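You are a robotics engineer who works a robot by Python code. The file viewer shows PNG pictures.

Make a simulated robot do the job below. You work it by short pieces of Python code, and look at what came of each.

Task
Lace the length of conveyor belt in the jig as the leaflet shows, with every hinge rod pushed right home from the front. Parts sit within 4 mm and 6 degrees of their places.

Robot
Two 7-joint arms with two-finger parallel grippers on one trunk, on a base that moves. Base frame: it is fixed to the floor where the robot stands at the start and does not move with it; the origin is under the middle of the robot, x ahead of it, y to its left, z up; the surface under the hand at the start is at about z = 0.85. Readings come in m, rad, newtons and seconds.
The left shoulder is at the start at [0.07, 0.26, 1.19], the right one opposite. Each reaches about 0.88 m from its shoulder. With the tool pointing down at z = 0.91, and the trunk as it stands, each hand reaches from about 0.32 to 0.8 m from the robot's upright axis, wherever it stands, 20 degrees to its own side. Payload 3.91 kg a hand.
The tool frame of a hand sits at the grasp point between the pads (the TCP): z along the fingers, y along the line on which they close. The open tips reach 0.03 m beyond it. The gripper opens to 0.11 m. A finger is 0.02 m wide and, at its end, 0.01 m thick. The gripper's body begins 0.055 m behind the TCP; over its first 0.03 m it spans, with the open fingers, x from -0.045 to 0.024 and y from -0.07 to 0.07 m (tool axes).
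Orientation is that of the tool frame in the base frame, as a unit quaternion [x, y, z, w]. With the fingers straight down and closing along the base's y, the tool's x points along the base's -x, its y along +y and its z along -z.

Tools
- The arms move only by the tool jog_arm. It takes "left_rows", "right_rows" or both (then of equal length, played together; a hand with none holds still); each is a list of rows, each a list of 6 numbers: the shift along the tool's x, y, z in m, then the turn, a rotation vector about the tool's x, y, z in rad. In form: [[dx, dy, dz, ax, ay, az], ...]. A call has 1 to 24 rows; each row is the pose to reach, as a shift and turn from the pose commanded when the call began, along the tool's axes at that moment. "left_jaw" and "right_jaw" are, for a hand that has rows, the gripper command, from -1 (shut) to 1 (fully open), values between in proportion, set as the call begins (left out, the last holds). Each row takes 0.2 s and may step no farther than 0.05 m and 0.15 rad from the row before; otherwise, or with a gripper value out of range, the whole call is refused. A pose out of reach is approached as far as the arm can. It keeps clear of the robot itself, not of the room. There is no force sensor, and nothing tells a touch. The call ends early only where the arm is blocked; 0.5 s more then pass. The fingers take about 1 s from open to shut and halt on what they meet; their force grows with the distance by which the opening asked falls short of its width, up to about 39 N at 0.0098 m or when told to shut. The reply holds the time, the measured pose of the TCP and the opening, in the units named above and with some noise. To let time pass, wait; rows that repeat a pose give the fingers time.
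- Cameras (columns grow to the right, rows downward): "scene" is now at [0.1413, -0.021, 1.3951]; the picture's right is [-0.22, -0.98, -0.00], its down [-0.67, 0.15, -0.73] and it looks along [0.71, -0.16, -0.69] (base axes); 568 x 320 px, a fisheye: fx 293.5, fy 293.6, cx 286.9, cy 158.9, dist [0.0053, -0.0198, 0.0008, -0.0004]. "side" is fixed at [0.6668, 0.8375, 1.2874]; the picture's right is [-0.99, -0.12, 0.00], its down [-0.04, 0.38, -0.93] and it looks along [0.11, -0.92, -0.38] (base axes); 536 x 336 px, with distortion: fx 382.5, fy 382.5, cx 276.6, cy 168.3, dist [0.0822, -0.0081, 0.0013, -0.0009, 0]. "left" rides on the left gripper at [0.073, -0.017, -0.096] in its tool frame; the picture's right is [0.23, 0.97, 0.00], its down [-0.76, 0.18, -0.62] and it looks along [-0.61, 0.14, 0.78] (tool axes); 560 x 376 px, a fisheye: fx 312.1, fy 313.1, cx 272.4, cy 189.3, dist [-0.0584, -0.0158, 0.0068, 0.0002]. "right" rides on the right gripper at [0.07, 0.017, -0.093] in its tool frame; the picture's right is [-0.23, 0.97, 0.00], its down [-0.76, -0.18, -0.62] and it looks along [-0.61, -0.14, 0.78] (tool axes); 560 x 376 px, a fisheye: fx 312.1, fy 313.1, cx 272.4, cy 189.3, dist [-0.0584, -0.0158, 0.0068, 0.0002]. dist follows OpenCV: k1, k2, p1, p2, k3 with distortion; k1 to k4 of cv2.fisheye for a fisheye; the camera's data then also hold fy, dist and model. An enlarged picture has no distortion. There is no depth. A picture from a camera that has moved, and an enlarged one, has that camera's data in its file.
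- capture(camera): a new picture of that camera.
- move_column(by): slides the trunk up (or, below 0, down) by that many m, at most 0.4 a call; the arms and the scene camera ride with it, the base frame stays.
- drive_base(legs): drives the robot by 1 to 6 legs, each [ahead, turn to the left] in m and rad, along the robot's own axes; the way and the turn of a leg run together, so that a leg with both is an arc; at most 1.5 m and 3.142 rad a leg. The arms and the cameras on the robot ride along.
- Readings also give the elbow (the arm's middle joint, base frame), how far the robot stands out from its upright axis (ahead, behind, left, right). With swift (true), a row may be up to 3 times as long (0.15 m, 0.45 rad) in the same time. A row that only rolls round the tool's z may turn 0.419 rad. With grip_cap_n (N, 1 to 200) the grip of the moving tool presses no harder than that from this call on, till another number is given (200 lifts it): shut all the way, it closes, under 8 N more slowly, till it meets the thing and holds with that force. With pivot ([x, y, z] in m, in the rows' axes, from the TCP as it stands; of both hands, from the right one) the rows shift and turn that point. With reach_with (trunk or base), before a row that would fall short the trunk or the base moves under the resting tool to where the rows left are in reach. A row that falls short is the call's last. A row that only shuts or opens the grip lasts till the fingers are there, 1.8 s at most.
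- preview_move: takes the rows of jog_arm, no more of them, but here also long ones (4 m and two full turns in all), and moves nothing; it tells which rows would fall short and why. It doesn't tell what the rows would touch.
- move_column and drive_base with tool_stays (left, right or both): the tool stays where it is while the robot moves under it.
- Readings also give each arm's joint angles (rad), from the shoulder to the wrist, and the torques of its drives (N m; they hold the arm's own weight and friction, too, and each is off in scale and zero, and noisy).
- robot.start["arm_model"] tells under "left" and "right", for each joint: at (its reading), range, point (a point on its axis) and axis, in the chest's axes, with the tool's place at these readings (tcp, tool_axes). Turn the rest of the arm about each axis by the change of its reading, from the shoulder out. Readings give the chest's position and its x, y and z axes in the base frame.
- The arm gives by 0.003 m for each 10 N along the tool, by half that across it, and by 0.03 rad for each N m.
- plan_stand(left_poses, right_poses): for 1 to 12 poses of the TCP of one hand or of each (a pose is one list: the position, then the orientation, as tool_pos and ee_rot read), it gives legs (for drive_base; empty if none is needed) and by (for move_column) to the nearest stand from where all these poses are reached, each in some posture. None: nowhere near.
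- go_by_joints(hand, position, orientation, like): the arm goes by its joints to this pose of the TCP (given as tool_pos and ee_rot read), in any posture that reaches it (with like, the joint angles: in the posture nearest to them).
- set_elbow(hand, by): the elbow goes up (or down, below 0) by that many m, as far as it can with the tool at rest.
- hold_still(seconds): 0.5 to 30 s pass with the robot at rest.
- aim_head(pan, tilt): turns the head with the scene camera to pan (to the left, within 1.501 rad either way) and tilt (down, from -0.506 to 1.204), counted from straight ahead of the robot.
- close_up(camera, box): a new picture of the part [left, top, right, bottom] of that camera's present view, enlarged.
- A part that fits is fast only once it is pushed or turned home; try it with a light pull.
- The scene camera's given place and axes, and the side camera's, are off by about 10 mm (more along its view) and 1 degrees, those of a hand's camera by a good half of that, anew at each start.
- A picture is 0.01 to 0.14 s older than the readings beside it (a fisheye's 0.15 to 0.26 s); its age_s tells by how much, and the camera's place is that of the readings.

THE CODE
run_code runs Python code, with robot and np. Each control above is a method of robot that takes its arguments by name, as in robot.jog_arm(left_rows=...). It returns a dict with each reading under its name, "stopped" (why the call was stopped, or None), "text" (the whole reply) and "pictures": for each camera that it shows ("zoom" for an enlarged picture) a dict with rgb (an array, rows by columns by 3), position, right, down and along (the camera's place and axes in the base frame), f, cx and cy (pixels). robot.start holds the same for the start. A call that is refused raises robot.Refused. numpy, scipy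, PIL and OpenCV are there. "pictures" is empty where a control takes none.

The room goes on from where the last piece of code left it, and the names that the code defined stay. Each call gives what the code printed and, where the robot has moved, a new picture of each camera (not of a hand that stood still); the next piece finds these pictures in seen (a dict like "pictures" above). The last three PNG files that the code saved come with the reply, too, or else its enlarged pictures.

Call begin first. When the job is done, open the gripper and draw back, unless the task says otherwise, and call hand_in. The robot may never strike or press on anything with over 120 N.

Request:
begin()

```text
The code runs in /workdir/runs/start0.
clock: 0.0
left_tool_pos: [0.4558, 0.0313, 1.1214]
left_ee_rot: [0.0, 1.0, 0.0, 0.0]
left_grip_width: 0.1099
left_joint angles: [2.229, 0.091, -1.815, 1.775, -1.251, 0.606, -3.011]
left_joint torques: [24.51, 5.32, 4.96, -4.02, -0.13, 0.0, -0.04]
left_elbow: [0.3785, 0.2648, 1.4144]
right_tool_pos: [0.4382, -0.4582, 1.0854]
right_ee_rot: [0.001, 1.0, 0.0, 0.0]
right_grip_width: 0.1103
right_joint angles: [-0.45, 2.304, 0.389, 1.962, -1.133, 0.524, 2.393]
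right_joint torques: [13.57, 11.35, 5.62, -2.58, -0.13, -0.05, -0.08]
right_elbow: [0.2095, -0.5295, 1.4128]
trunk travel left (down, up): [-0.7, 0.24]
robot x, y, heading: [-0.001, -0.0005, 0.003]
stands out: [0.503, 0.284, 0.33, 0.617]
chest position: [-0.0002, -0.0006, 1.1893]
chest axes: [[1.0, 0.0, -0.0002], [0.0, 1.0, 0.0002], [0.0002, -0.0002, 1.0]]
head pan, tilt: [-0.223, 0.759]
at 0 s; pictures: scene, right, left, side
```

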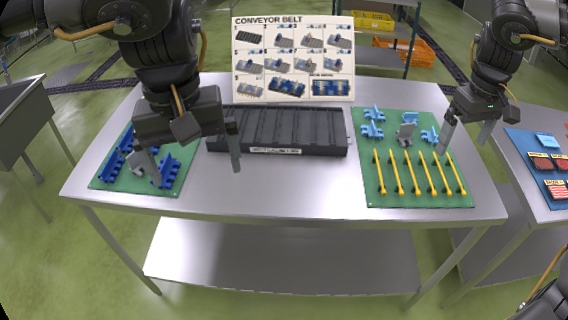

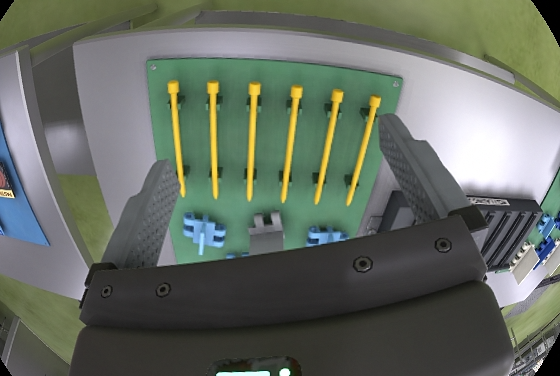

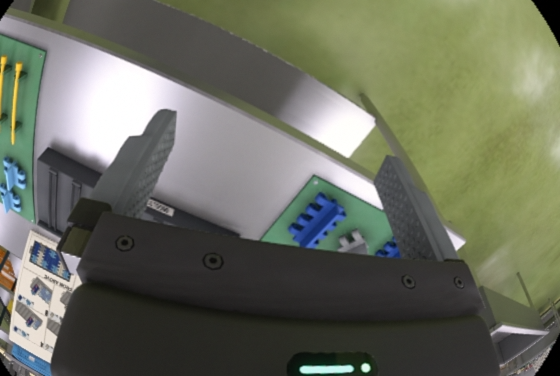

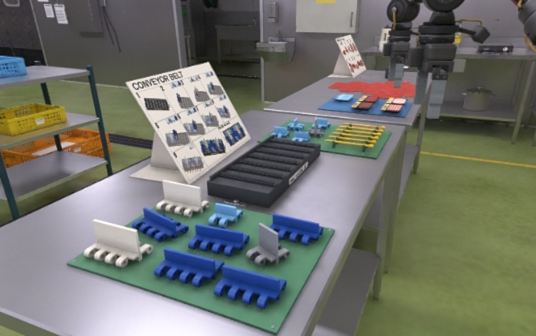

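```python
from PIL import Image
import os, time
print(robot.start.keys())
print(robot.start['arm_model'])
def save(p,name):
    Image.fromarray(np.asarray(p['rgb']).astype('uint8')).save(name)
r=robot.close_up(camera='scene',box=[225,8,365,108])
print(r['text'])
p=r['pictures']['zoom']; print({k:v for k,v in p.items() if k!='rgb'}, p['rgb'].shape)
save(p,'a.png')
print({k:v for k,v in robot.start['pictures']['scene'].items() if k!='rgb'})
```

```text
dict_keys(['stopped', 'text', 'clock', 'left_tool_pos', 'left_ee_rot', 'left_grip_width', 'left_joint angles', 'left_joint torques', 'left_elbow', 'right_tool_pos', 'right_ee_rot', 'right_grip_width', 'right_joint angles', 'right_joint torques', 'right_elbow', 'trunk travel left (down, up)', 'robot x, y, heading', 'stands out', 'chest position', 'chest axes', 'head pan, tilt', 'pictures', 'arm_model'])
{'left': {'at': [2.22879, 0.09058, -1.81497, 1.77535, -1.25158, 0.60493, -3.00999], 'range': [[-1.15192, 2.96706], [-0.40143, 2.56563], [-2.56563, 2.56563], [0.03491, 2.51327], [-1.46608, 1.46608], [-2.00713, 2.00713], [-3.00197, 3.00197]], 'point': [[0.0698, 0.188, 0.0], [0.0698, 0.2604, 0.0], [0.1592, 0.2707, 0.0692], [0.3747, 0.2647, 0.2263], [0.4122, 0.0375, 0.184], [0.4559, 0.0317, 0.1202], [0.4559, 0.0317, 0.0652]], 'axis': [[0.0, -1.0, 0.0002], [-0.6117, 0.0002, 0.7911], [-0.7878, -0.0906, -0.6092], [0.5763, 0.2406, -0.7811], [-0.8156, 0.1076, -0.5686], [0.1307, 0.9914, 0.0001], [0.0002, -0.0001, 1.0]], 'slides': [False, False, False, False, False, False, False], 'tcp': [0.4559, 0.0318, -0.0698], 'tool_axes': [[-1.0, -0.0005, 0.0002], [-0.0005, 1.0, 0.0001], [-0.0002, 0.0001, -1.0]]}, 'right': {'at': [-0.45047, 2.30436, 0.38991, 1.96245, -1.13307, 0.52377, 2.39337], 'range': [[-1.15192, 2.96706], [-0.40143, 2.56563], [-2.56563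, 2.56563], [0.03491, 2.51327], [-1.46608, 1.46608], [-2.00713, 2.00713], [-3.00197, 3.00197]], 'point': [[0.0698, -0.1876, 0.0001], [0.0698, -0.2599, 0.0001], [0.1029, -0.3442, 0.0686], [0.2097, -0.5331, 0.2237], [0.4085, -0.431, 0.154], [0.4369, -0.4574, 0.0869], [0.437, -0.4575, 0.0319]], 'axis': [[0.0, -1.0, 0.0002], [-0.9003, 0.0001, 0.4352], [0.2914, -0.7427, 0.6029], [-0.0432, 0.6193, 0.7839], [0.634, -0.5894, 0.5006], [0.681, 0.7323, -0.0003], [0.0002, -0.0006, -1.0]], 'slides': [False, False, False, False, False, False, False], 'tcp': [0.437, -0.4575, -0.1031], 'tool_axes': [[-1.0, 0.0009, -0.0002], [0.0009, 1.0, -0.0006], [0.0002, -0.0006, -1.0]]}}
3.61 times; it has an f, cx and cy of its own
{'position': array([ 0.1413, -0.021 ,  1.3951]), 'right': array([-2.215e-01, -9.752e-01, -2.000e-04]), 'down': array([-0.6715,  0.1527, -0.7251]), 'along': array([ 0.7071, -0.1605, -0.6887]), 'f': 1058.6, 'cx': 249.5, 'cy': 683.6, 'age_s': 0.238} (568, 568, 3)
{'position': array([ 0.1413, -0.021 ,  1.3951]), 'right': array([-2.215e-01, -9.752e-01, -2.000e-04]), 'down': array([-0.6715,  0.1527, -0.7251]), 'along': array([ 0.7071, -0.1605, -0.6887]), 'f': 293.5, 'cx': 286.9, 'cy': 158.9, 'fy': 293.6, 'dist': array([ 0.0053, -0.0198,  0.0008, -0.0004]), 'model': 'fisheye', 'age_s': 0.238}
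at 0 s; pictures: a.png
```

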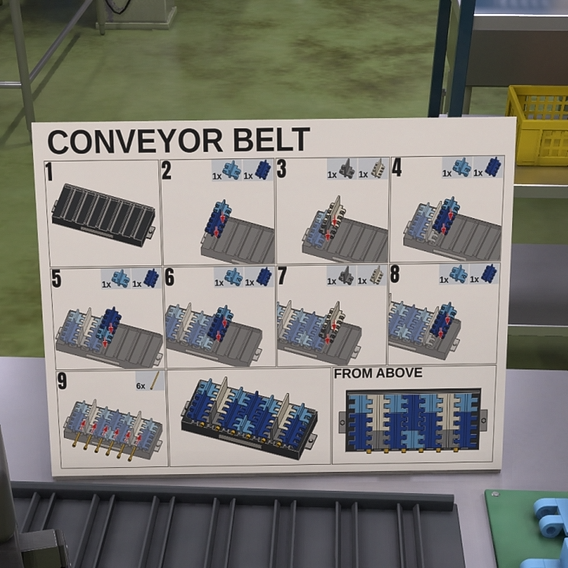

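```python
def zoom(cam,box,name=None):
    r=robot.close_up(camera=cam,box=[float(b) for b in box])
    p=r['pictures']['zoom']
    if name: save(p,name)
    return p
zoom('scene',[232,24,296,82],'a.png')
zoom('scene',[290,24,354,82],'b.png')
zoom('scene',[305,66,355,106],'c.png')
```

```text
at 0 s; pictures: a.png, b.png, c.png
```

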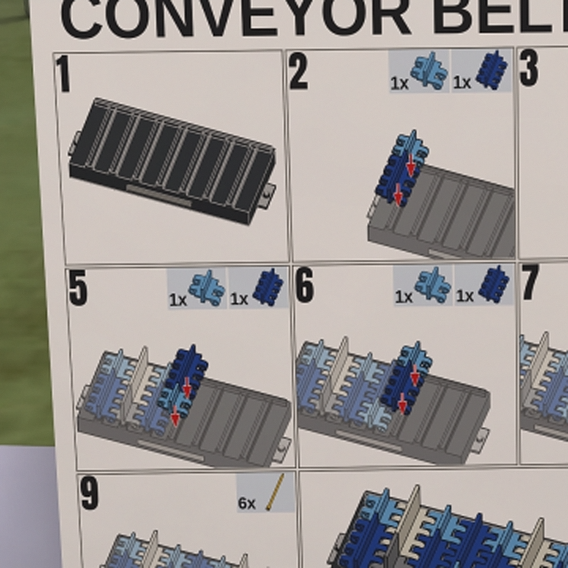

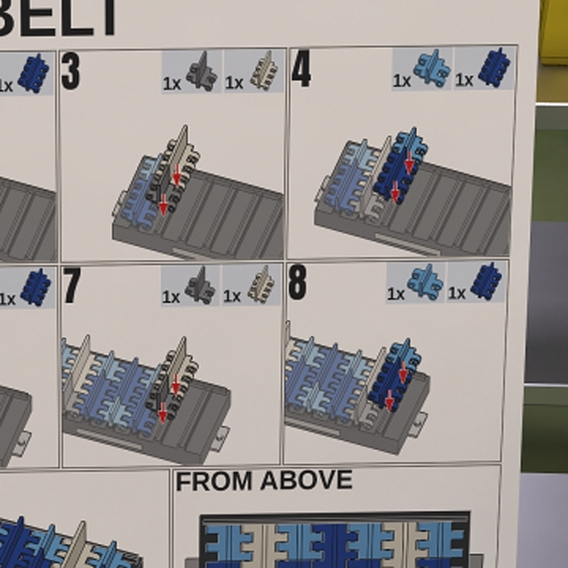

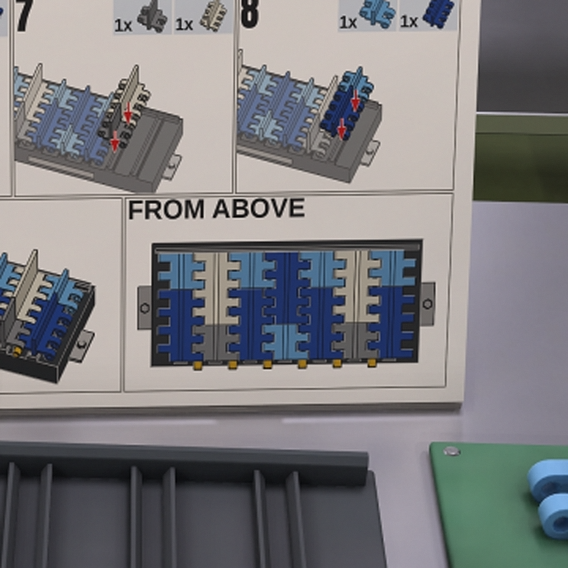

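```python
zoom('scene',[200,80,360,180],'a.png')
zoom('scene',[345,95,485,215],'b.png')
zoom('side',[60,170,345,336],'c.png')
```

```text
at 0 s; pictures: a.png, b.png, c.png
```

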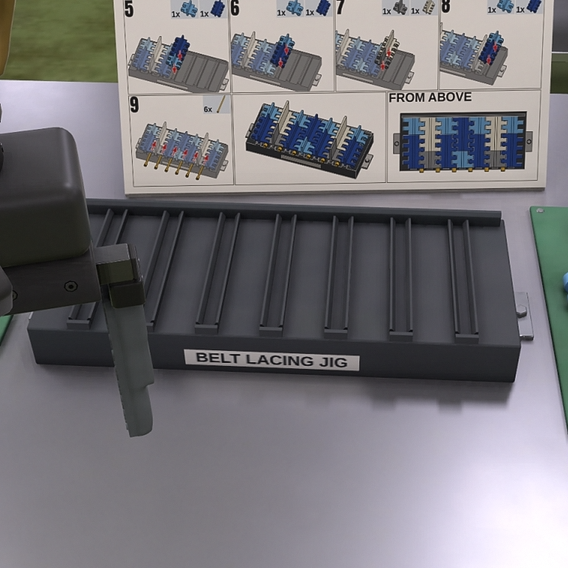

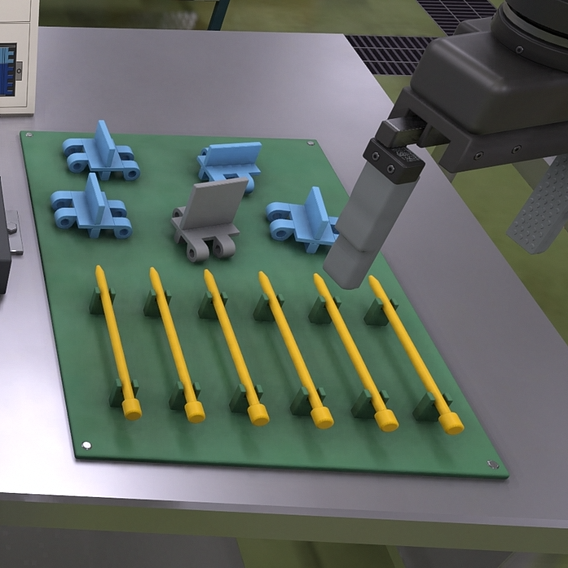

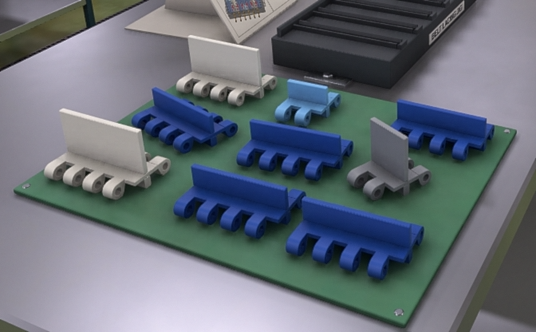

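```python
import cv2
from scipy.spatial.transform import Rotation as Rot
def camR(p): return np.array([p['right'],p['down'],p['along']]).T
def project(p,X):
    X=np.asarray(X,float); sh=X.shape[:-1]
    c=(X.reshape(-1,3)-p['position'])@camR(p)
    fy=p.get('fy',p['f'])
    if p.get('model')=='fisheye':
        r=np.hypot(c[:,0],c[:,1]); th=np.arctan2(r,c[:,2]); k=p['dist']
        td=th*(1+k[0]*th**2+k[1]*th**4+k[2]*th**6+k[3]*th**8)
        s=td/np.maximum(r,1e-9); x=c[:,0]*s; y=c[:,1]*s
        bad=th>1.45; x[bad]=1e4
    else:
        z=np.maximum(c[:,2],1e-6); x=c[:,0]/z; y=c[:,1]/z
        if 'dist' in p and p['dist'] is not None:
            k1,k2,p1,p2,k3=p['dist']; r2=x*x+y*y; d=1+k1*r2+k2*r2**2+k3*r2**3
            x,y=x*d+2*p1*x*y+p2*(r2+2*x*x), y*d+p1*(r2+2*y*y)+2*p2*x*y
    return np.stack([x*p['f']+p['cx'],y*fy+p['cy']],-1).reshape(sh+(2,))
def ray(p,uv):
    uv=np.asarray(uv,float); sh=uv.shape[:-1]; uv=uv.reshape(-1,2)
    fy=p.get('fy',p['f'])
    x=(uv[:,0]-p['cx'])/p['f']; y=(uv[:,1]-p['cy'])/fy
    if p.get('model')=='fisheye':
        td=np.hypot(x,y); th=td.copy(); k=p['dist']
        for i in range(20):
            th=td/(1+k[0]*th**2+k[1]*th**4+k[2]*th**6+k[3]*th**8)
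        s=np.sin(th)/np.maximum(td,1e-9); c=np.stack([x*s,y*s,np.cos(th)],-1)
    else:
        if 'dist' in p and p['dist'] is not None:
            K=np.array([[p['f'],0,p['cx']],[0,fy,p['cy']],[0,0,1]])
            q=cv2.undistortPoints(uv.reshape(-1,1,2),K,np.array(p['dist'])).reshape(-1,2); x,y=q[:,0],q[:,1]
        c=np.stack([x,y,np.ones_like(x)],-1); c/=np.linalg.norm(c,axis=1)[:,None]
    return (c@camR(p).T).reshape(sh+(3,))
def onz(p,uv,z):
    d=ray(p,uv); t=(z-p['position'][2])/d[...,2]
    return p['position']+d*t[...,None]
def tri(obs):
    A=np.zeros((3,3)); b=np.zeros(3)
    for p,uv in obs:
        d=ray(p,uv); M=np.eye(3)-np.outer(d,d); A+=M; b+=M@p['position']
    X=np.linalg.solve(A,b)
    return X,[np.round(project(p,X)-uv,1) for p,uv in obs]
def ortho(p,z,x0,x1,y0,y1,res=0.001,grid=0.05,name=None):
    xs=np.arange(x1,x0,-res); ys=np.arange(y1,y0,-res)
    X,Y=np.meshgrid(xs,ys,indexing='ij')
    uv=project(p,np.stack([X,Y,np.full_like(X,z)],-1)).astype('float32')
    im=cv2.remap(np.ascontiguousarray(p['rgb']).astype('uint8'),uv[...,0],uv[...,1],cv2.INTER_CUBIC)
    if grid:
        for gx in np.arange(np.ceil(x0/grid)*grid,x1,grid):
            r=int(round((x1-gx)/res)); cv2.line(im,(0,r),(8,r),(255,0,0),1); cv2.putText(im,'%.2f'%gx,(10,r+4),0,0.35,(255,0,0),1)
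            for gy in np.arange(np.ceil(y0/grid)*grid,y1,grid):
                c=int(round((y1-gy)/res)); cv2.circle(im,(c,r),1,(255,0,0),-1)
        for gy in np.arange(np.ceil(y0/grid)*grid,y1,grid):
            c=int(round((y1-gy)/res)); cv2.putText(im,'%.2f'%gy,(c-14,12),0,0.35,(255,0,0),1)
    if name: Image.fromarray(im).save(name)
    return im
S=robot.start['pictures']
ortho(S['scene'],0.85,0.2,0.95,-0.75,0.45,res=0.001,name='a.png')
ortho(S['side'],0.85,0.2,0.95,-0.75,0.45,res=0.001,name='b.png')
ortho(S['right'],0.85,0.2,0.95,-0.75,0.45,res=0.001,name='c.png')
```

```text
at 0 s; pictures: a.png, b.png, c.png
```

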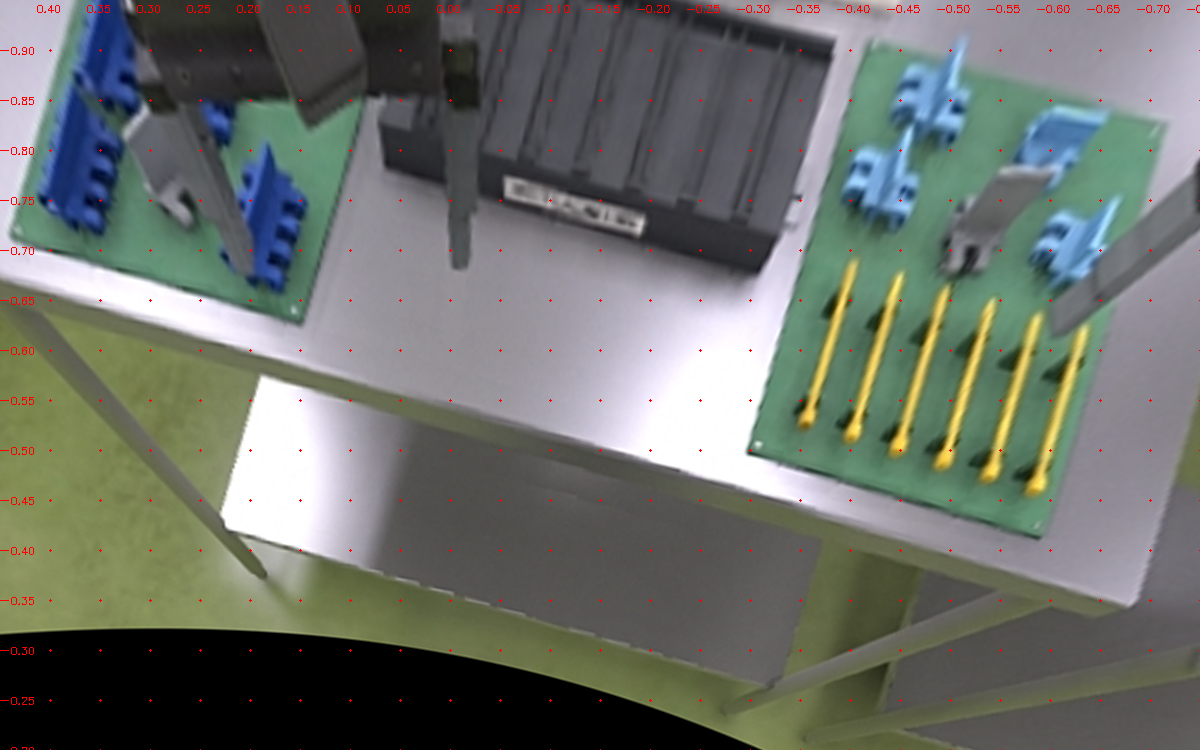

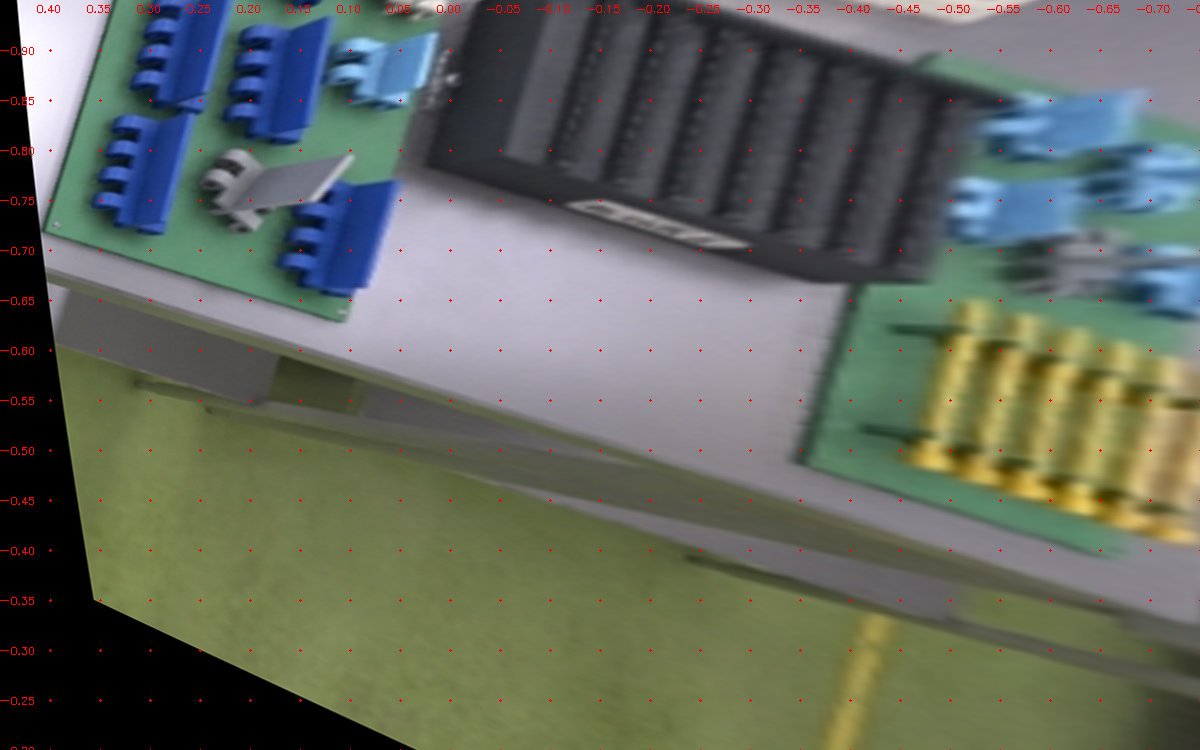

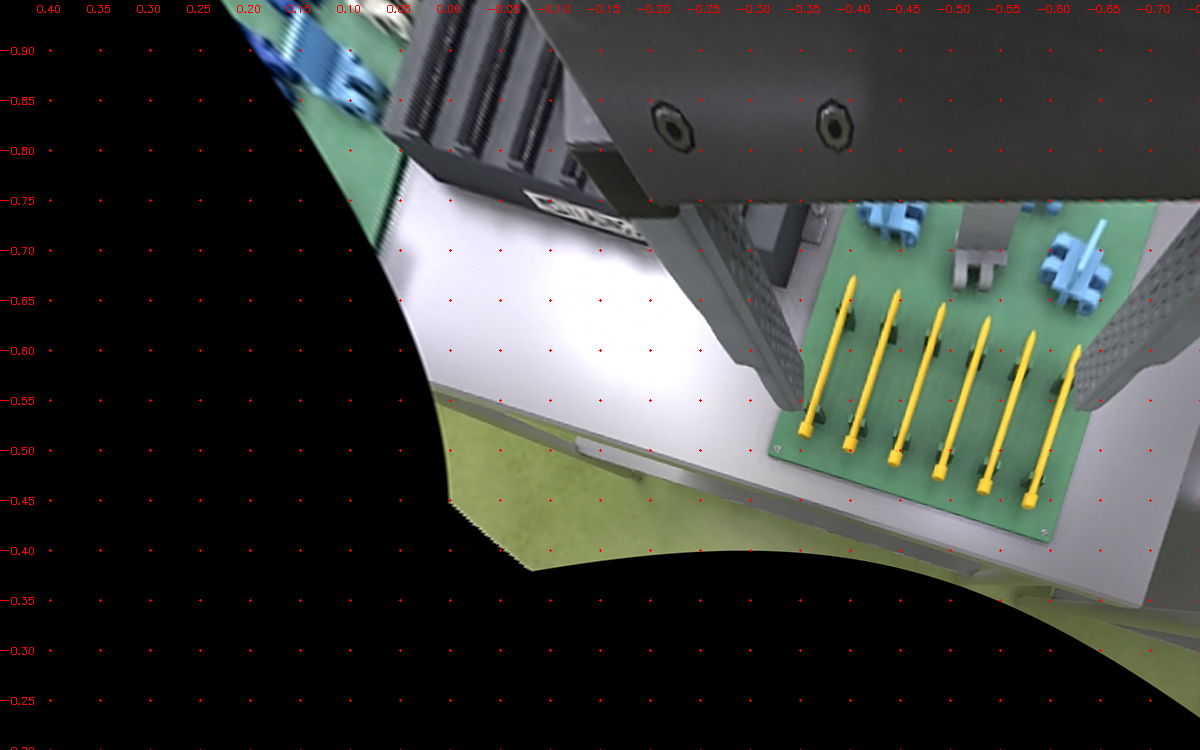

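```python
def Rdown(yaw,tilt=0.0):
    # fingers down, closing along heading 'yaw'+90deg; tilt>0 points the fingers forward
    R0=np.array([[-1,0,0],[0,1,0],[0,0,-1.]])
    return Rot.from_euler('z',yaw).as_matrix()@Rot.from_euler('y',-tilt).as_matrix()@R0
def Q(R): return Rot.from_matrix(R).as_quat().tolist()
h=-0.26
q=Q(Rdown(h))
L=[[0.72,0.37,0.9]+q,[0.68,0.17,0.9]+q,[0.98,0.28,0.9]+q,[0.97,0.08,0.9]+q,[0.9,0.0,0.93]+q,[0.8,-0.3,0.93]+q]
Rr=[[0.5,-0.37,0.9]+q,[0.45,-0.57,0.9]+q,[0.82,-0.47,0.9]+q,[0.78,-0.6,0.9]+q,[0.9,0.0,0.93]+q,[0.62,-0.0,0.93]+q,[0.55,-0.25,0.93]+q]
r=robot.plan_stand(left_poses=L,right_poses=Rr); print(r['text'])
r=robot.plan_stand(left_poses=L); print(r['text'])
r=robot.plan_stand(right_poses=Rr); print(r['text'])
```

```text
legs: None
by: None
legs: [[0.0, -0.321], [0.2372, 0.0], [0.0, -0.202]]
by: 0.0
legs: [[0.0, 0.321], [0.2372, 0.0], [0.0, 0.202]]
by: -0.3
at 0 s; pictures: scene, side
```

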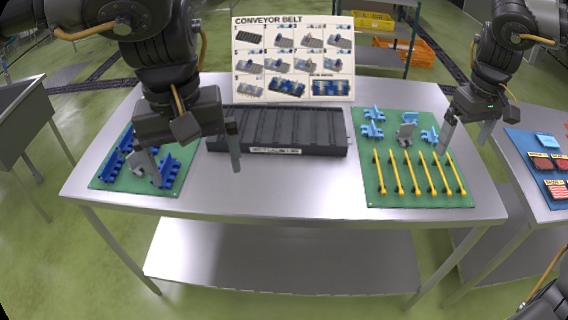

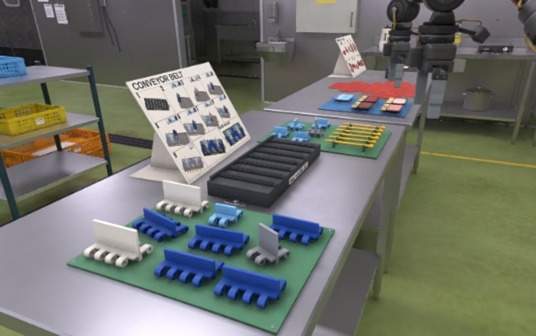

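```python
r=robot.drive_base(legs=[[0,0.255],[0.175,0],[0,-0.515]]); print(r['text'])
```

```text
clock: 4.2
left_tool_pos: [0.6195, -0.0509, 1.121]
left_ee_rot: [0.138, 0.99, 0.001, 0.001]
left_grip_width: 0.1099
left_joint angles: [2.229, 0.091, -1.815, 1.775, -1.253, 0.606, -3.011]
left_joint torques: [24.97, 4.59, 4.68, -4.35, -0.17, -0.01, -0.02]
left_elbow: [0.6046, 0.1951, 1.4126]
right_tool_pos: [0.4667, -0.5151, 1.0857]
right_ee_rot: [0.139, 0.99, 0.0, -0.001]
right_grip_width: 0.1103
right_joint angles: [-0.45, 2.304, 0.389, 1.962, -1.133, 0.524, 2.393]
right_joint torques: [14.04, 11.21, 5.36, -2.19, -0.17, -0.06, -0.15]
right_elbow: [0.2292, -0.5257, 1.4132]
trunk travel left (down, up): [-0.7, 0.24]
robot x, y, heading: [0.1733, 0.0447, -0.277]
stands out: [0.503, 0.284, 0.33, 0.618]
chest position: [0.1724, 0.0442, 1.189]
chest axes: [[0.9618, -0.2739, 0.0002], [0.2739, 0.9618, 0.0007], [-0.0004, -0.0006, 1.0]]
head pan, tilt: [-0.223, 0.759]
at 4 s; pictures: scene, right, left, side
```

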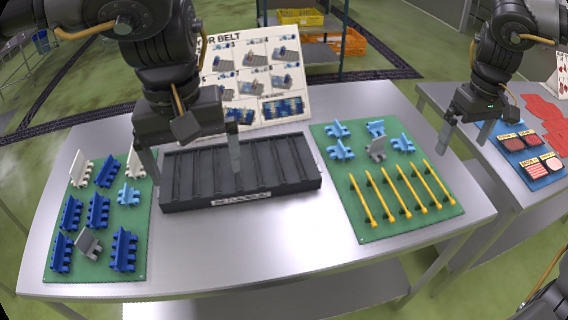

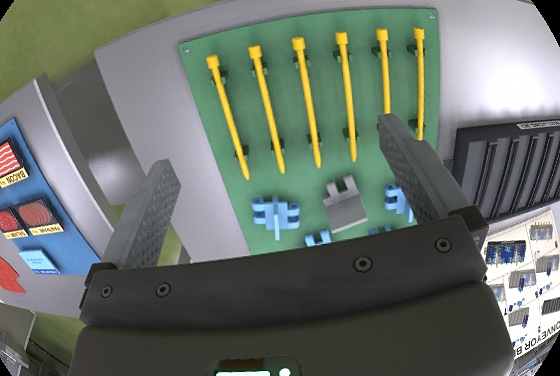

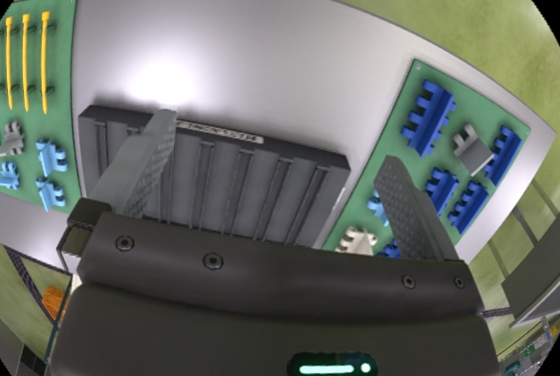

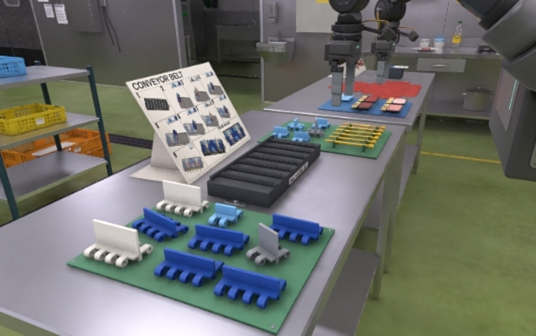

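```python
from scipy.optimize import least_squares
AM=robot.start['arm_model']
def fk_chest(hand,q,full=False):
    m=AM[hand]; T=np.eye(4); pts=[]; axs=[]
    for i in range(7):
        a=np.array(m['axis'][i]); a=a/np.linalg.norm(a); p=np.array(m['point'][i])
        pts.append(T[:3,:3]@p+T[:3,3]); axs.append(T[:3,:3]@a)
        R=Rot.from_rotvec(a*(q[i]-m['at'][i])).as_matrix()
        Ti=np.eye(4); Ti[:3,:3]=R; Ti[:3,3]=p-R@p; T=T@Ti
    R=T[:3,:3]@np.array(m['tool_axes']).T; p=T[:3,:3]@np.array(m['tcp'])+T[:3,3]
    if full: return p,R,np.array(pts),np.array(axs)
    return p,R
ST={}
def upd(r):
    for k,v in r.items():
        if k not in('pictures','text'): ST[k]=v
    return r
def chest(): return np.array(ST['chest position']),np.array(ST['chest axes']).T
def ik(hand,p,R,q0,ch=None,margin=0.05,iters=60):
    cp,cR=ch if ch is not None else chest()
    pt=cR.T@(np.asarray(p)-cp); Rt=cR.T@R
    rg=np.array(AM[hand]['range']); lo=rg[:,0]+margin; hi=rg[:,1]-margin
    q=np.clip(np.array(q0,float),lo,hi)
    for it in range(iters):
        pp,RR,pts,axs=fk_chest(hand,q,True)
        e=np.r_[pt-pp,0.3*Rot.from_matrix(Rt@RR.T).as_rotvec()]
        if np.linalg.norm(e)<2e-4: break
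        J=np.vstack([np.cross(axs,pp-pts).T,0.3*axs.T])
        free=np.ones(7,bool)
        for k in range(3):
            Jf=J*free
            dq=Jf.T@np.linalg.solve(Jf@Jf.T+1e-4*np.eye(6),e)
            hit=((q<=lo+1e-6)&(dq<0))|((q>=hi-1e-6)&(dq>0))
            if not (hit&free).any(): break
            free&=~hit
        dq*=min(1,0.35/max(np.abs(dq).max(),1e-9))
        q=np.clip(q+dq,lo,hi)
    return q,np.linalg.norm(e)
def pose(hand): return np.array(ST[hand+'_tool_pos']),Rot.from_quat(ST[hand+'_ee_rot']).as_matrix()
rs=[upd(robot.capture(camera='left')) for i in range(3)]
print(rs[0]['text']); print(rs[0].keys())
rs=[upd(robot.hold_still(seconds=0.5)) for i in range(8)]
for k in ['left_tool_pos','left_ee_rot','right_tool_pos','left_grip_width','robot x, y, heading','left_joint angles','left_joint torques','chest position']:
    a=np.array([r[k] for r in rs]); print(k,a.mean(0).round(4),a.std(0).round(5))
print(rs[0]['left_tool_pos'],rs[0]['left_ee_rot'])
for hnd in('left','right'):
    p,R=fk_chest(hnd,ST[hnd+'_joint angles']); cp,cR=chest(); print(cR@p+cp,pose(hnd)[0])
```

```text
taken
dict_keys(['stopped', 'text', 'taken', 'pictures'])
left_tool_pos [ 0.62   -0.0505  1.1208] [7.e-05 0.e+00 3.e-05]
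left_ee_rot [0.1379 0.9901 0.     0.001 ] [0.00033 0.00033 0.      0.     ]
right_tool_pos [ 0.4672 -0.5148  1.0858] [3.e-05 0.e+00 0.e+00]
left_grip_width 0.1099 0.0
robot x, y, heading [ 0.1733  0.0447 -0.277 ] [0. 0. 0.]
left_joint angles [ 2.229  0.089 -1.815  1.773 -1.253  0.606 -3.011] [0. 0. 0. 0. 0. 0. 0.]
left_joint torques [ 2.49812e+01  5.00130e+00  4.81880e+00 -4.30750e+00 -1.60000e-01
  1.37000e-02 -1.50000e-02] [0.24624 0.30547 0.16228 0.21516 0.03428 0.0374  0.02449]
chest position [0.1729 0.0446 1.189 ] [3.e-05 3.e-05 0.e+00]
[0.6198, -0.0505, 1.1209] [0.137, 0.991, 0.0, 0.001]
[ 0.62016088 -0.04991819  1.11933031] [ 0.62   -0.0505  1.1208]
[ 0.46783961 -0.51526604  1.08569855] [ 0.4672 -0.5148  1.0858]
at 8 s; pictures: scene, side
```

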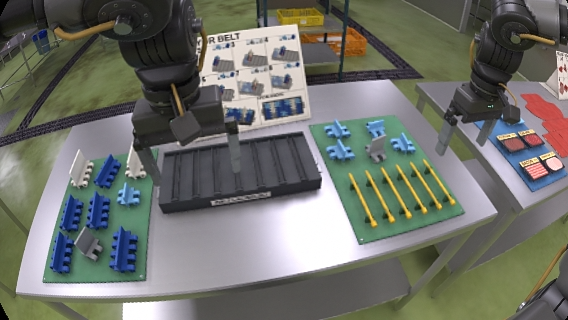

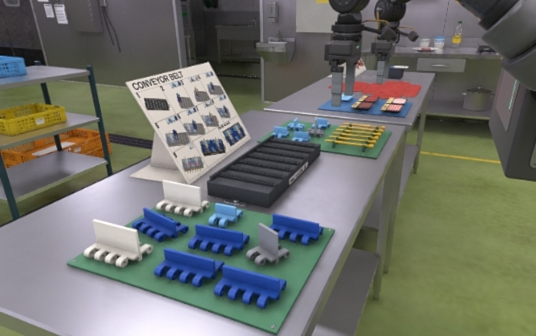

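```python
ortho(seen['scene'],0.85,0.35,1.15,-0.7,0.5,res=0.001,name='a.png')
rng=np.random.default_rng(0)
def sols(hand,p,R,n=12,ch=None):
    rg=np.array(AM[hand]['range']); out=[]
    for i in range(n):
        q,e=ik(hand,p,R,rng.uniform(rg[:,0],rg[:,1]),ch)
        if e<1e-3:
            _,_,pts,_=fk_chest(hand,q,True); out.append((q,pts[3]))
    return out
t0=time.time()
for hand,P in (('left',[(0.75,0.3,0.9),(0.84,0.0,0.93),(0.78,-0.15,0.93)]),('right',[(0.7,-0.5,0.9),(0.75,-0.25,0.93)])):
    for p in P:
        for yaw in (0,np.pi):
            s=sols(hand,p,Rdown(-0.25+yaw),n=8)
            print(hand,p,round(yaw,1),len(s))
            for q,el in s[:4]: print('    ',q.round(2),el.round(2))
print(time.time()-t0)
```

```text
left (0.75, 0.3, 0.9) 0 1
     [-0.96  2.52  0.29  1.9  -0.61  0.22  2.65] [0.34 0.47 0.16]
left (0.75, 0.3, 0.9) 3.1 5
     [-1.02  2.41  0.48  1.89 -0.81  0.19 -0.54] [0.33 0.5  0.13]
     [ 1.66  0.97 -1.79  1.82 -1.41  0.01 -0.69] [0.31 0.55 0.01]
     [-0.98  2.47  0.37  1.89 -0.7   0.21 -0.51] [0.34 0.49 0.14]
     [ 1.83 -0.24  2.07  1.86  1.08  0.12  0.01] [0.44 0.2  0.08]
left (0.84, 0.0, 0.93) 0 1
     [ 1.88  0.01 -2.43  1.09 -0.89  0.64  2.77] [0.44 0.25 0.09]
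left (0.84, 0.0, 0.93) 3.1 1
     [ 1.82  0.04 -2.27  1.03 -1.08  0.56 -0.5 ] [0.44 0.25 0.07]
left (0.78, -0.15, 0.93) 0 0
left (0.78, -0.15, 0.93) 3.1 1
     [ 1.82 -0.35 -2.5   0.8  -0.87  0.83 -0.19] [0.41 0.11 0.06]
right (0.7, -0.5, 0.9) 0 3
     [ 1.61  0.46 -1.85  0.78 -1.41  0.21  1.87] [ 0.42 -0.4   0.01]
     [ 1.66  0.46 -1.99  0.84 -1.33  0.31  1.94] [ 0.42 -0.4   0.02]
     [ 1.69  0.46 -2.08  0.88 -1.27  0.37  1.99] [ 0.42 -0.4   0.03]
right (0.7, -0.5, 0.9) 3.1 3
     [1.84 0.01 2.52 1.09 0.78 0.64 0.31] [ 0.44 -0.28  0.08]
     [ 1.61 -0.06  1.85  0.79  1.4   0.23  0.8 ] [ 0.45 -0.27  0.01]
     [ 1.62 -0.06  1.86  0.79  1.4   0.23  0.8 ] [ 0.45 -0.27  0.01]
right (0.75, -0.25, 0.93) 0 1
     [ 1.83  0.06 -2.23  1.14 -1.08  0.5   2.66] [ 0.44 -0.26  0.08]
right (0.75, -0.25, 0.93) 3.1 2
     [ 1.76  0.09 -2.03  1.06 -1.27  0.37 -0.61] [ 0.45 -0.27  0.06]
     [ 1.73  0.09 -1.95  1.03 -1.33  0.32 -0.65] [ 0.45 -0.27  0.05]
4.146680116653442
at 8 s; pictures: a.png
```

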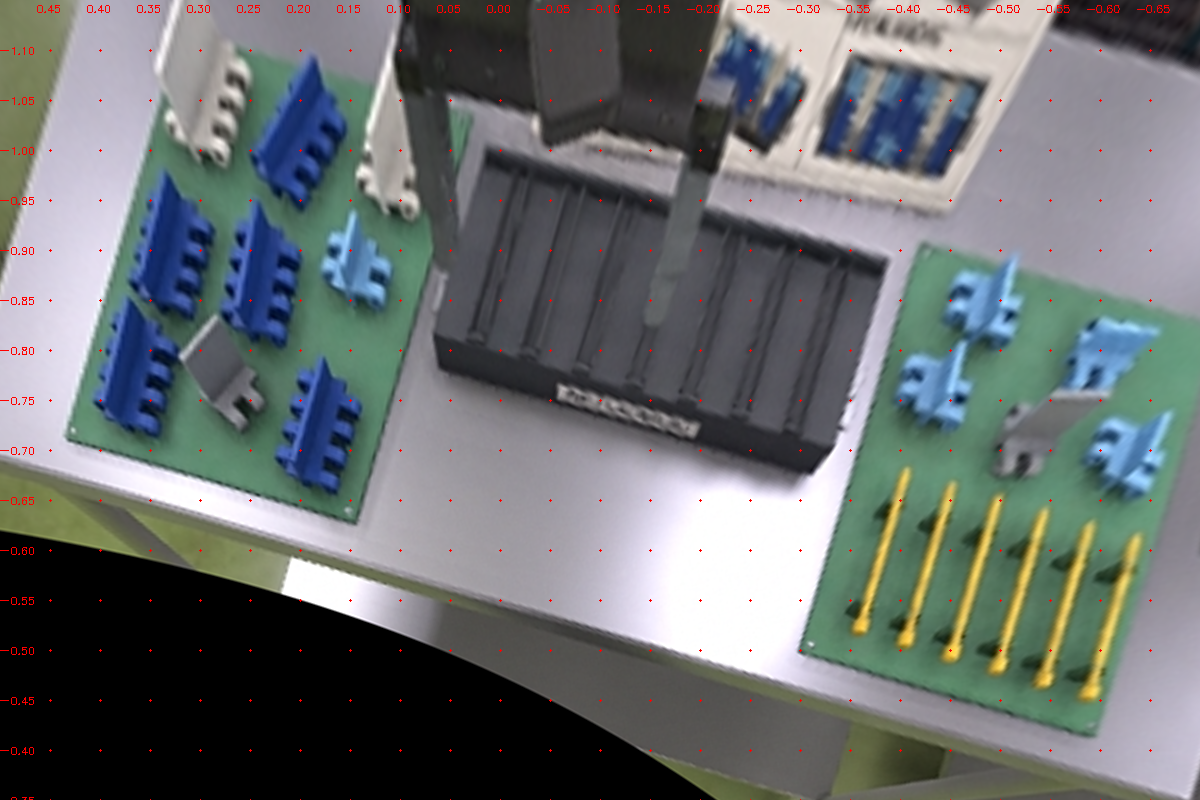

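```python
def rows_for(p0,R0,way,ds=0.04,da=0.12):
    rows=[]; pa,Ra=p0,R0
    for pb,Rb in way:
        pb=np.asarray(pb,float); rv=Rot.from_matrix(Ra.T@Rb).as_rotvec()
        n=max(1,int(np.ceil(max(np.linalg.norm(pb-pa)/ds,np.linalg.norm(rv)/da))))
        for i in range(1,n+1):
            p=pa+(pb-pa)*i/n; R=Ra@Rot.from_rotvec(rv*i/n).as_matrix()
            rows.append((p,R))
        pa,Ra=pb,Rb
    return rows
def rel(p0,R0,rows): return [np.r_[R0.T@(p-p0),Rot.from_matrix(R0.T@R).as_rotvec()].tolist() for p,R in rows]
CMD={}
LAST={}
def path(hand,way,jaw=None,ds=0.04,da=0.12,from_cmd=False,verbose=True,**kw):
    p0,R0=CMD[hand] if (from_cmd and hand in CMD) else pose(hand)
    rows=rows_for(p0,R0,way,ds,da); r=None
    while rows:
        ch,rows=rows[:20],rows[20:]
        a={hand+'_rows':rel(p0,R0,ch)}
        if jaw is not None: a[hand+'_jaw']=jaw
        r=upd(robot.jog_arm(**a,**kw)); LAST['r']=r
        if r['stopped']:
            print('STOPPED',hand,r['stopped']); CMD.pop(hand,None); return False
        p0,R0=ch[-1]; CMD[hand]=(p0,R0)
    p,R=pose(hand); e=p-p0; er=Rot.from_matrix(R@R0.T).as_rotvec()
    if verbose and (np.linalg.norm(e)>0.002 or np.linalg.norm(er)>0.015): print('err',hand,(e*1000).round(1),er.round(3))
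    return True
def go(hand,p,R=None,**kw):
    if R is None: R=CMD[hand][1] if hand in CMD else pose(hand)[1]
    return path(hand,[(p,R)],**kw)
def gj(hand,p,R,like=None):
    a=dict(hand=hand,position=[float(x) for x in p],orientation=Q(R))
    if like is not None: a['like']=[float(x) for x in like]
    r=upd(robot.go_by_joints(**a)); CMD.pop(hand,None)
    print('gj',r['stopped'],np.round(pose(hand)[0],4),ST[hand+'_joint angles']); return r
def cap(cam):
    return robot.capture(camera=cam)['pictures'][cam]
def preview(hand,way):
    p0,R0=pose(hand); r=robot.preview_move(**{hand+'_rows':rel(p0,R0,way)}); return r['text']
H=-0.25
gj('left',[0.72,0.25,1.12],Rdown(H+np.pi,-0.3),like=[1.9,0.2,-2.2,1.6,-1,0.6,-0.5])
upd(robot.aim_head(pan=0,tilt=1.2))
```

```text
gj None [0.7216 0.2504 1.12  ] [2.494, 0.867, -2.171, 2.18, -1.274, 0.257, -0.312]
at 13 s; pictures: scene, left, side
```

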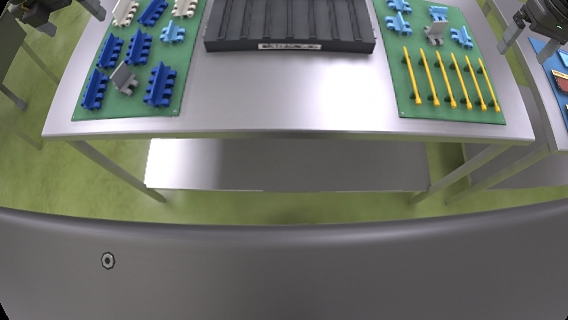

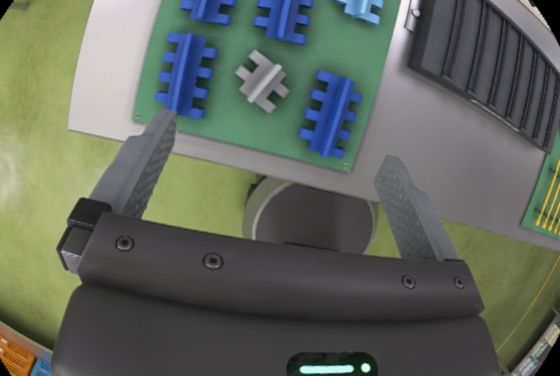

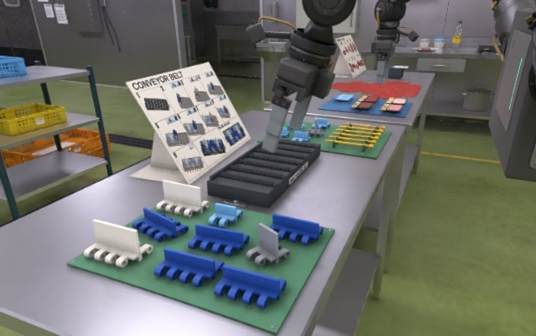

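```python
upd(robot.aim_head(pan=0,tilt=0.8))
zoom('left',[130,20,300,130],'a.png')
zoom('left',[270,50,400,180],'b.png')
zoom('left',[316,140,376,190],'c.png')
```

```text
at 14 s; pictures: scene, side, a.png, b.png, c.png
```

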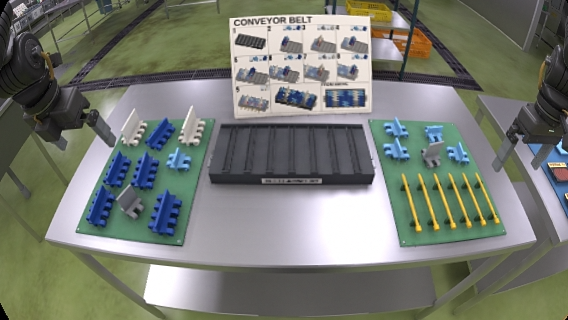

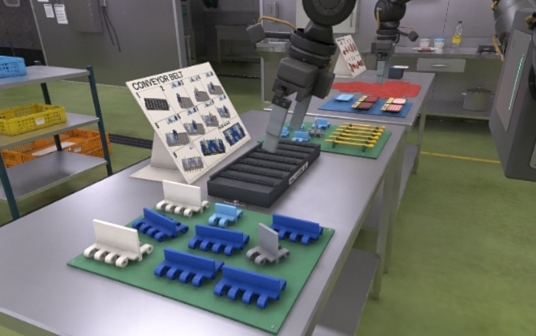

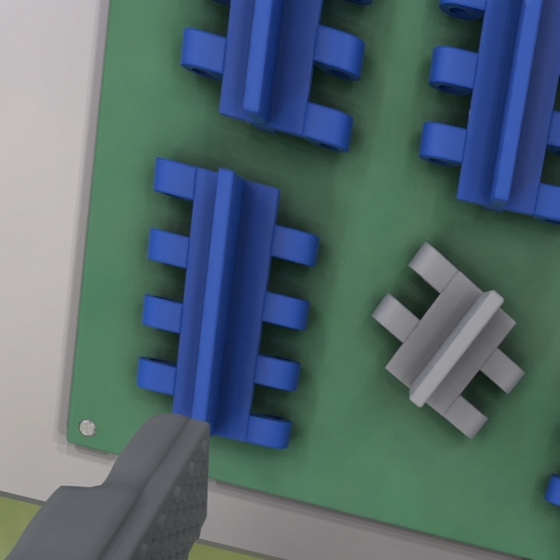

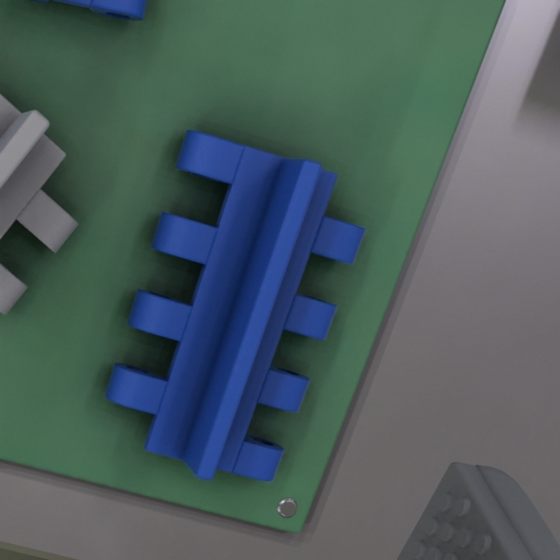

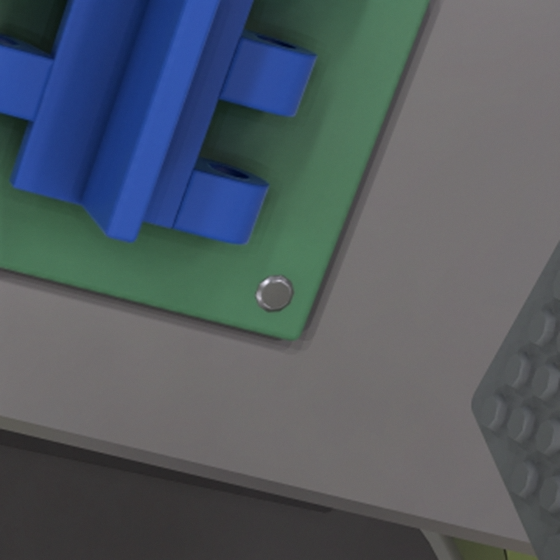

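```python
r=upd(robot.drive_base(legs=[[0.05,0]])); print(r['stopped'],ST['robot x, y, heading']); CMD.clear()
upd(robot.hold_still(seconds=0.5))
NOM={}
for hand in('left','right'):
    p=cap(hand); tp,tR=pose(hand)
    NOM[hand]=(tR.T@(p['position']-tp),tR.T@camR(p)); print(hand,NOM[hand])
CAL={'left':np.zeros(6),'right':np.zeros(6),'scene':np.zeros(6),'side':np.zeros(6)}
def corr(p,d):
    R=camR(p); U,_,Vt=np.linalg.svd(R); R=U@Vt
    q=dict(p); q['position']=p['position']+R@d[:3]; R2=R@Rot.from_rotvec(d[3:]).as_matrix()
    q['right'],q['down'],q['along']=R2.T
    return q
def zoom_at(cam,X,half,base=None,name=None):
    base=base or cap(cam); uv=project(corr(base,CAL[cam]),np.array(X,float))
    hh,ww=base['rgb'].shape[:2]
    b=[max(0,uv[0]-half),max(0,uv[1]-half),min(ww,uv[0]+half),min(hh,uv[1]+half)]
    return zoom(cam,b,name)
pl=cap('left'); save(pl,'a.png')
ps=cap('scene'); save(ps,'b.png')
ortho(pl,0.853,0.55,1.0,0.05,0.5,res=0.0005,name='c.png')
```

```text
None [0.2177, 0.0326, -0.277]
left (array([ 0.07227037, -0.01613833, -0.09605872]), array([[ 0.22724273, -0.76186514, -0.60655478],
       [ 0.97391105,  0.17930119,  0.13971171],
       [ 0.00233921, -0.6223695 ,  0.78266967]]))
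right (array([ 0.0694639 ,  0.01656079, -0.09426711]), array([[-0.22835892, -0.75979742, -0.60869068],
       [ 0.97356337, -0.17906884, -0.14165463],
       [-0.00132147, -0.62505747,  0.78063445]]))
at 17 s; pictures: scene, right, left, side, a.png, b.png, c.png
```

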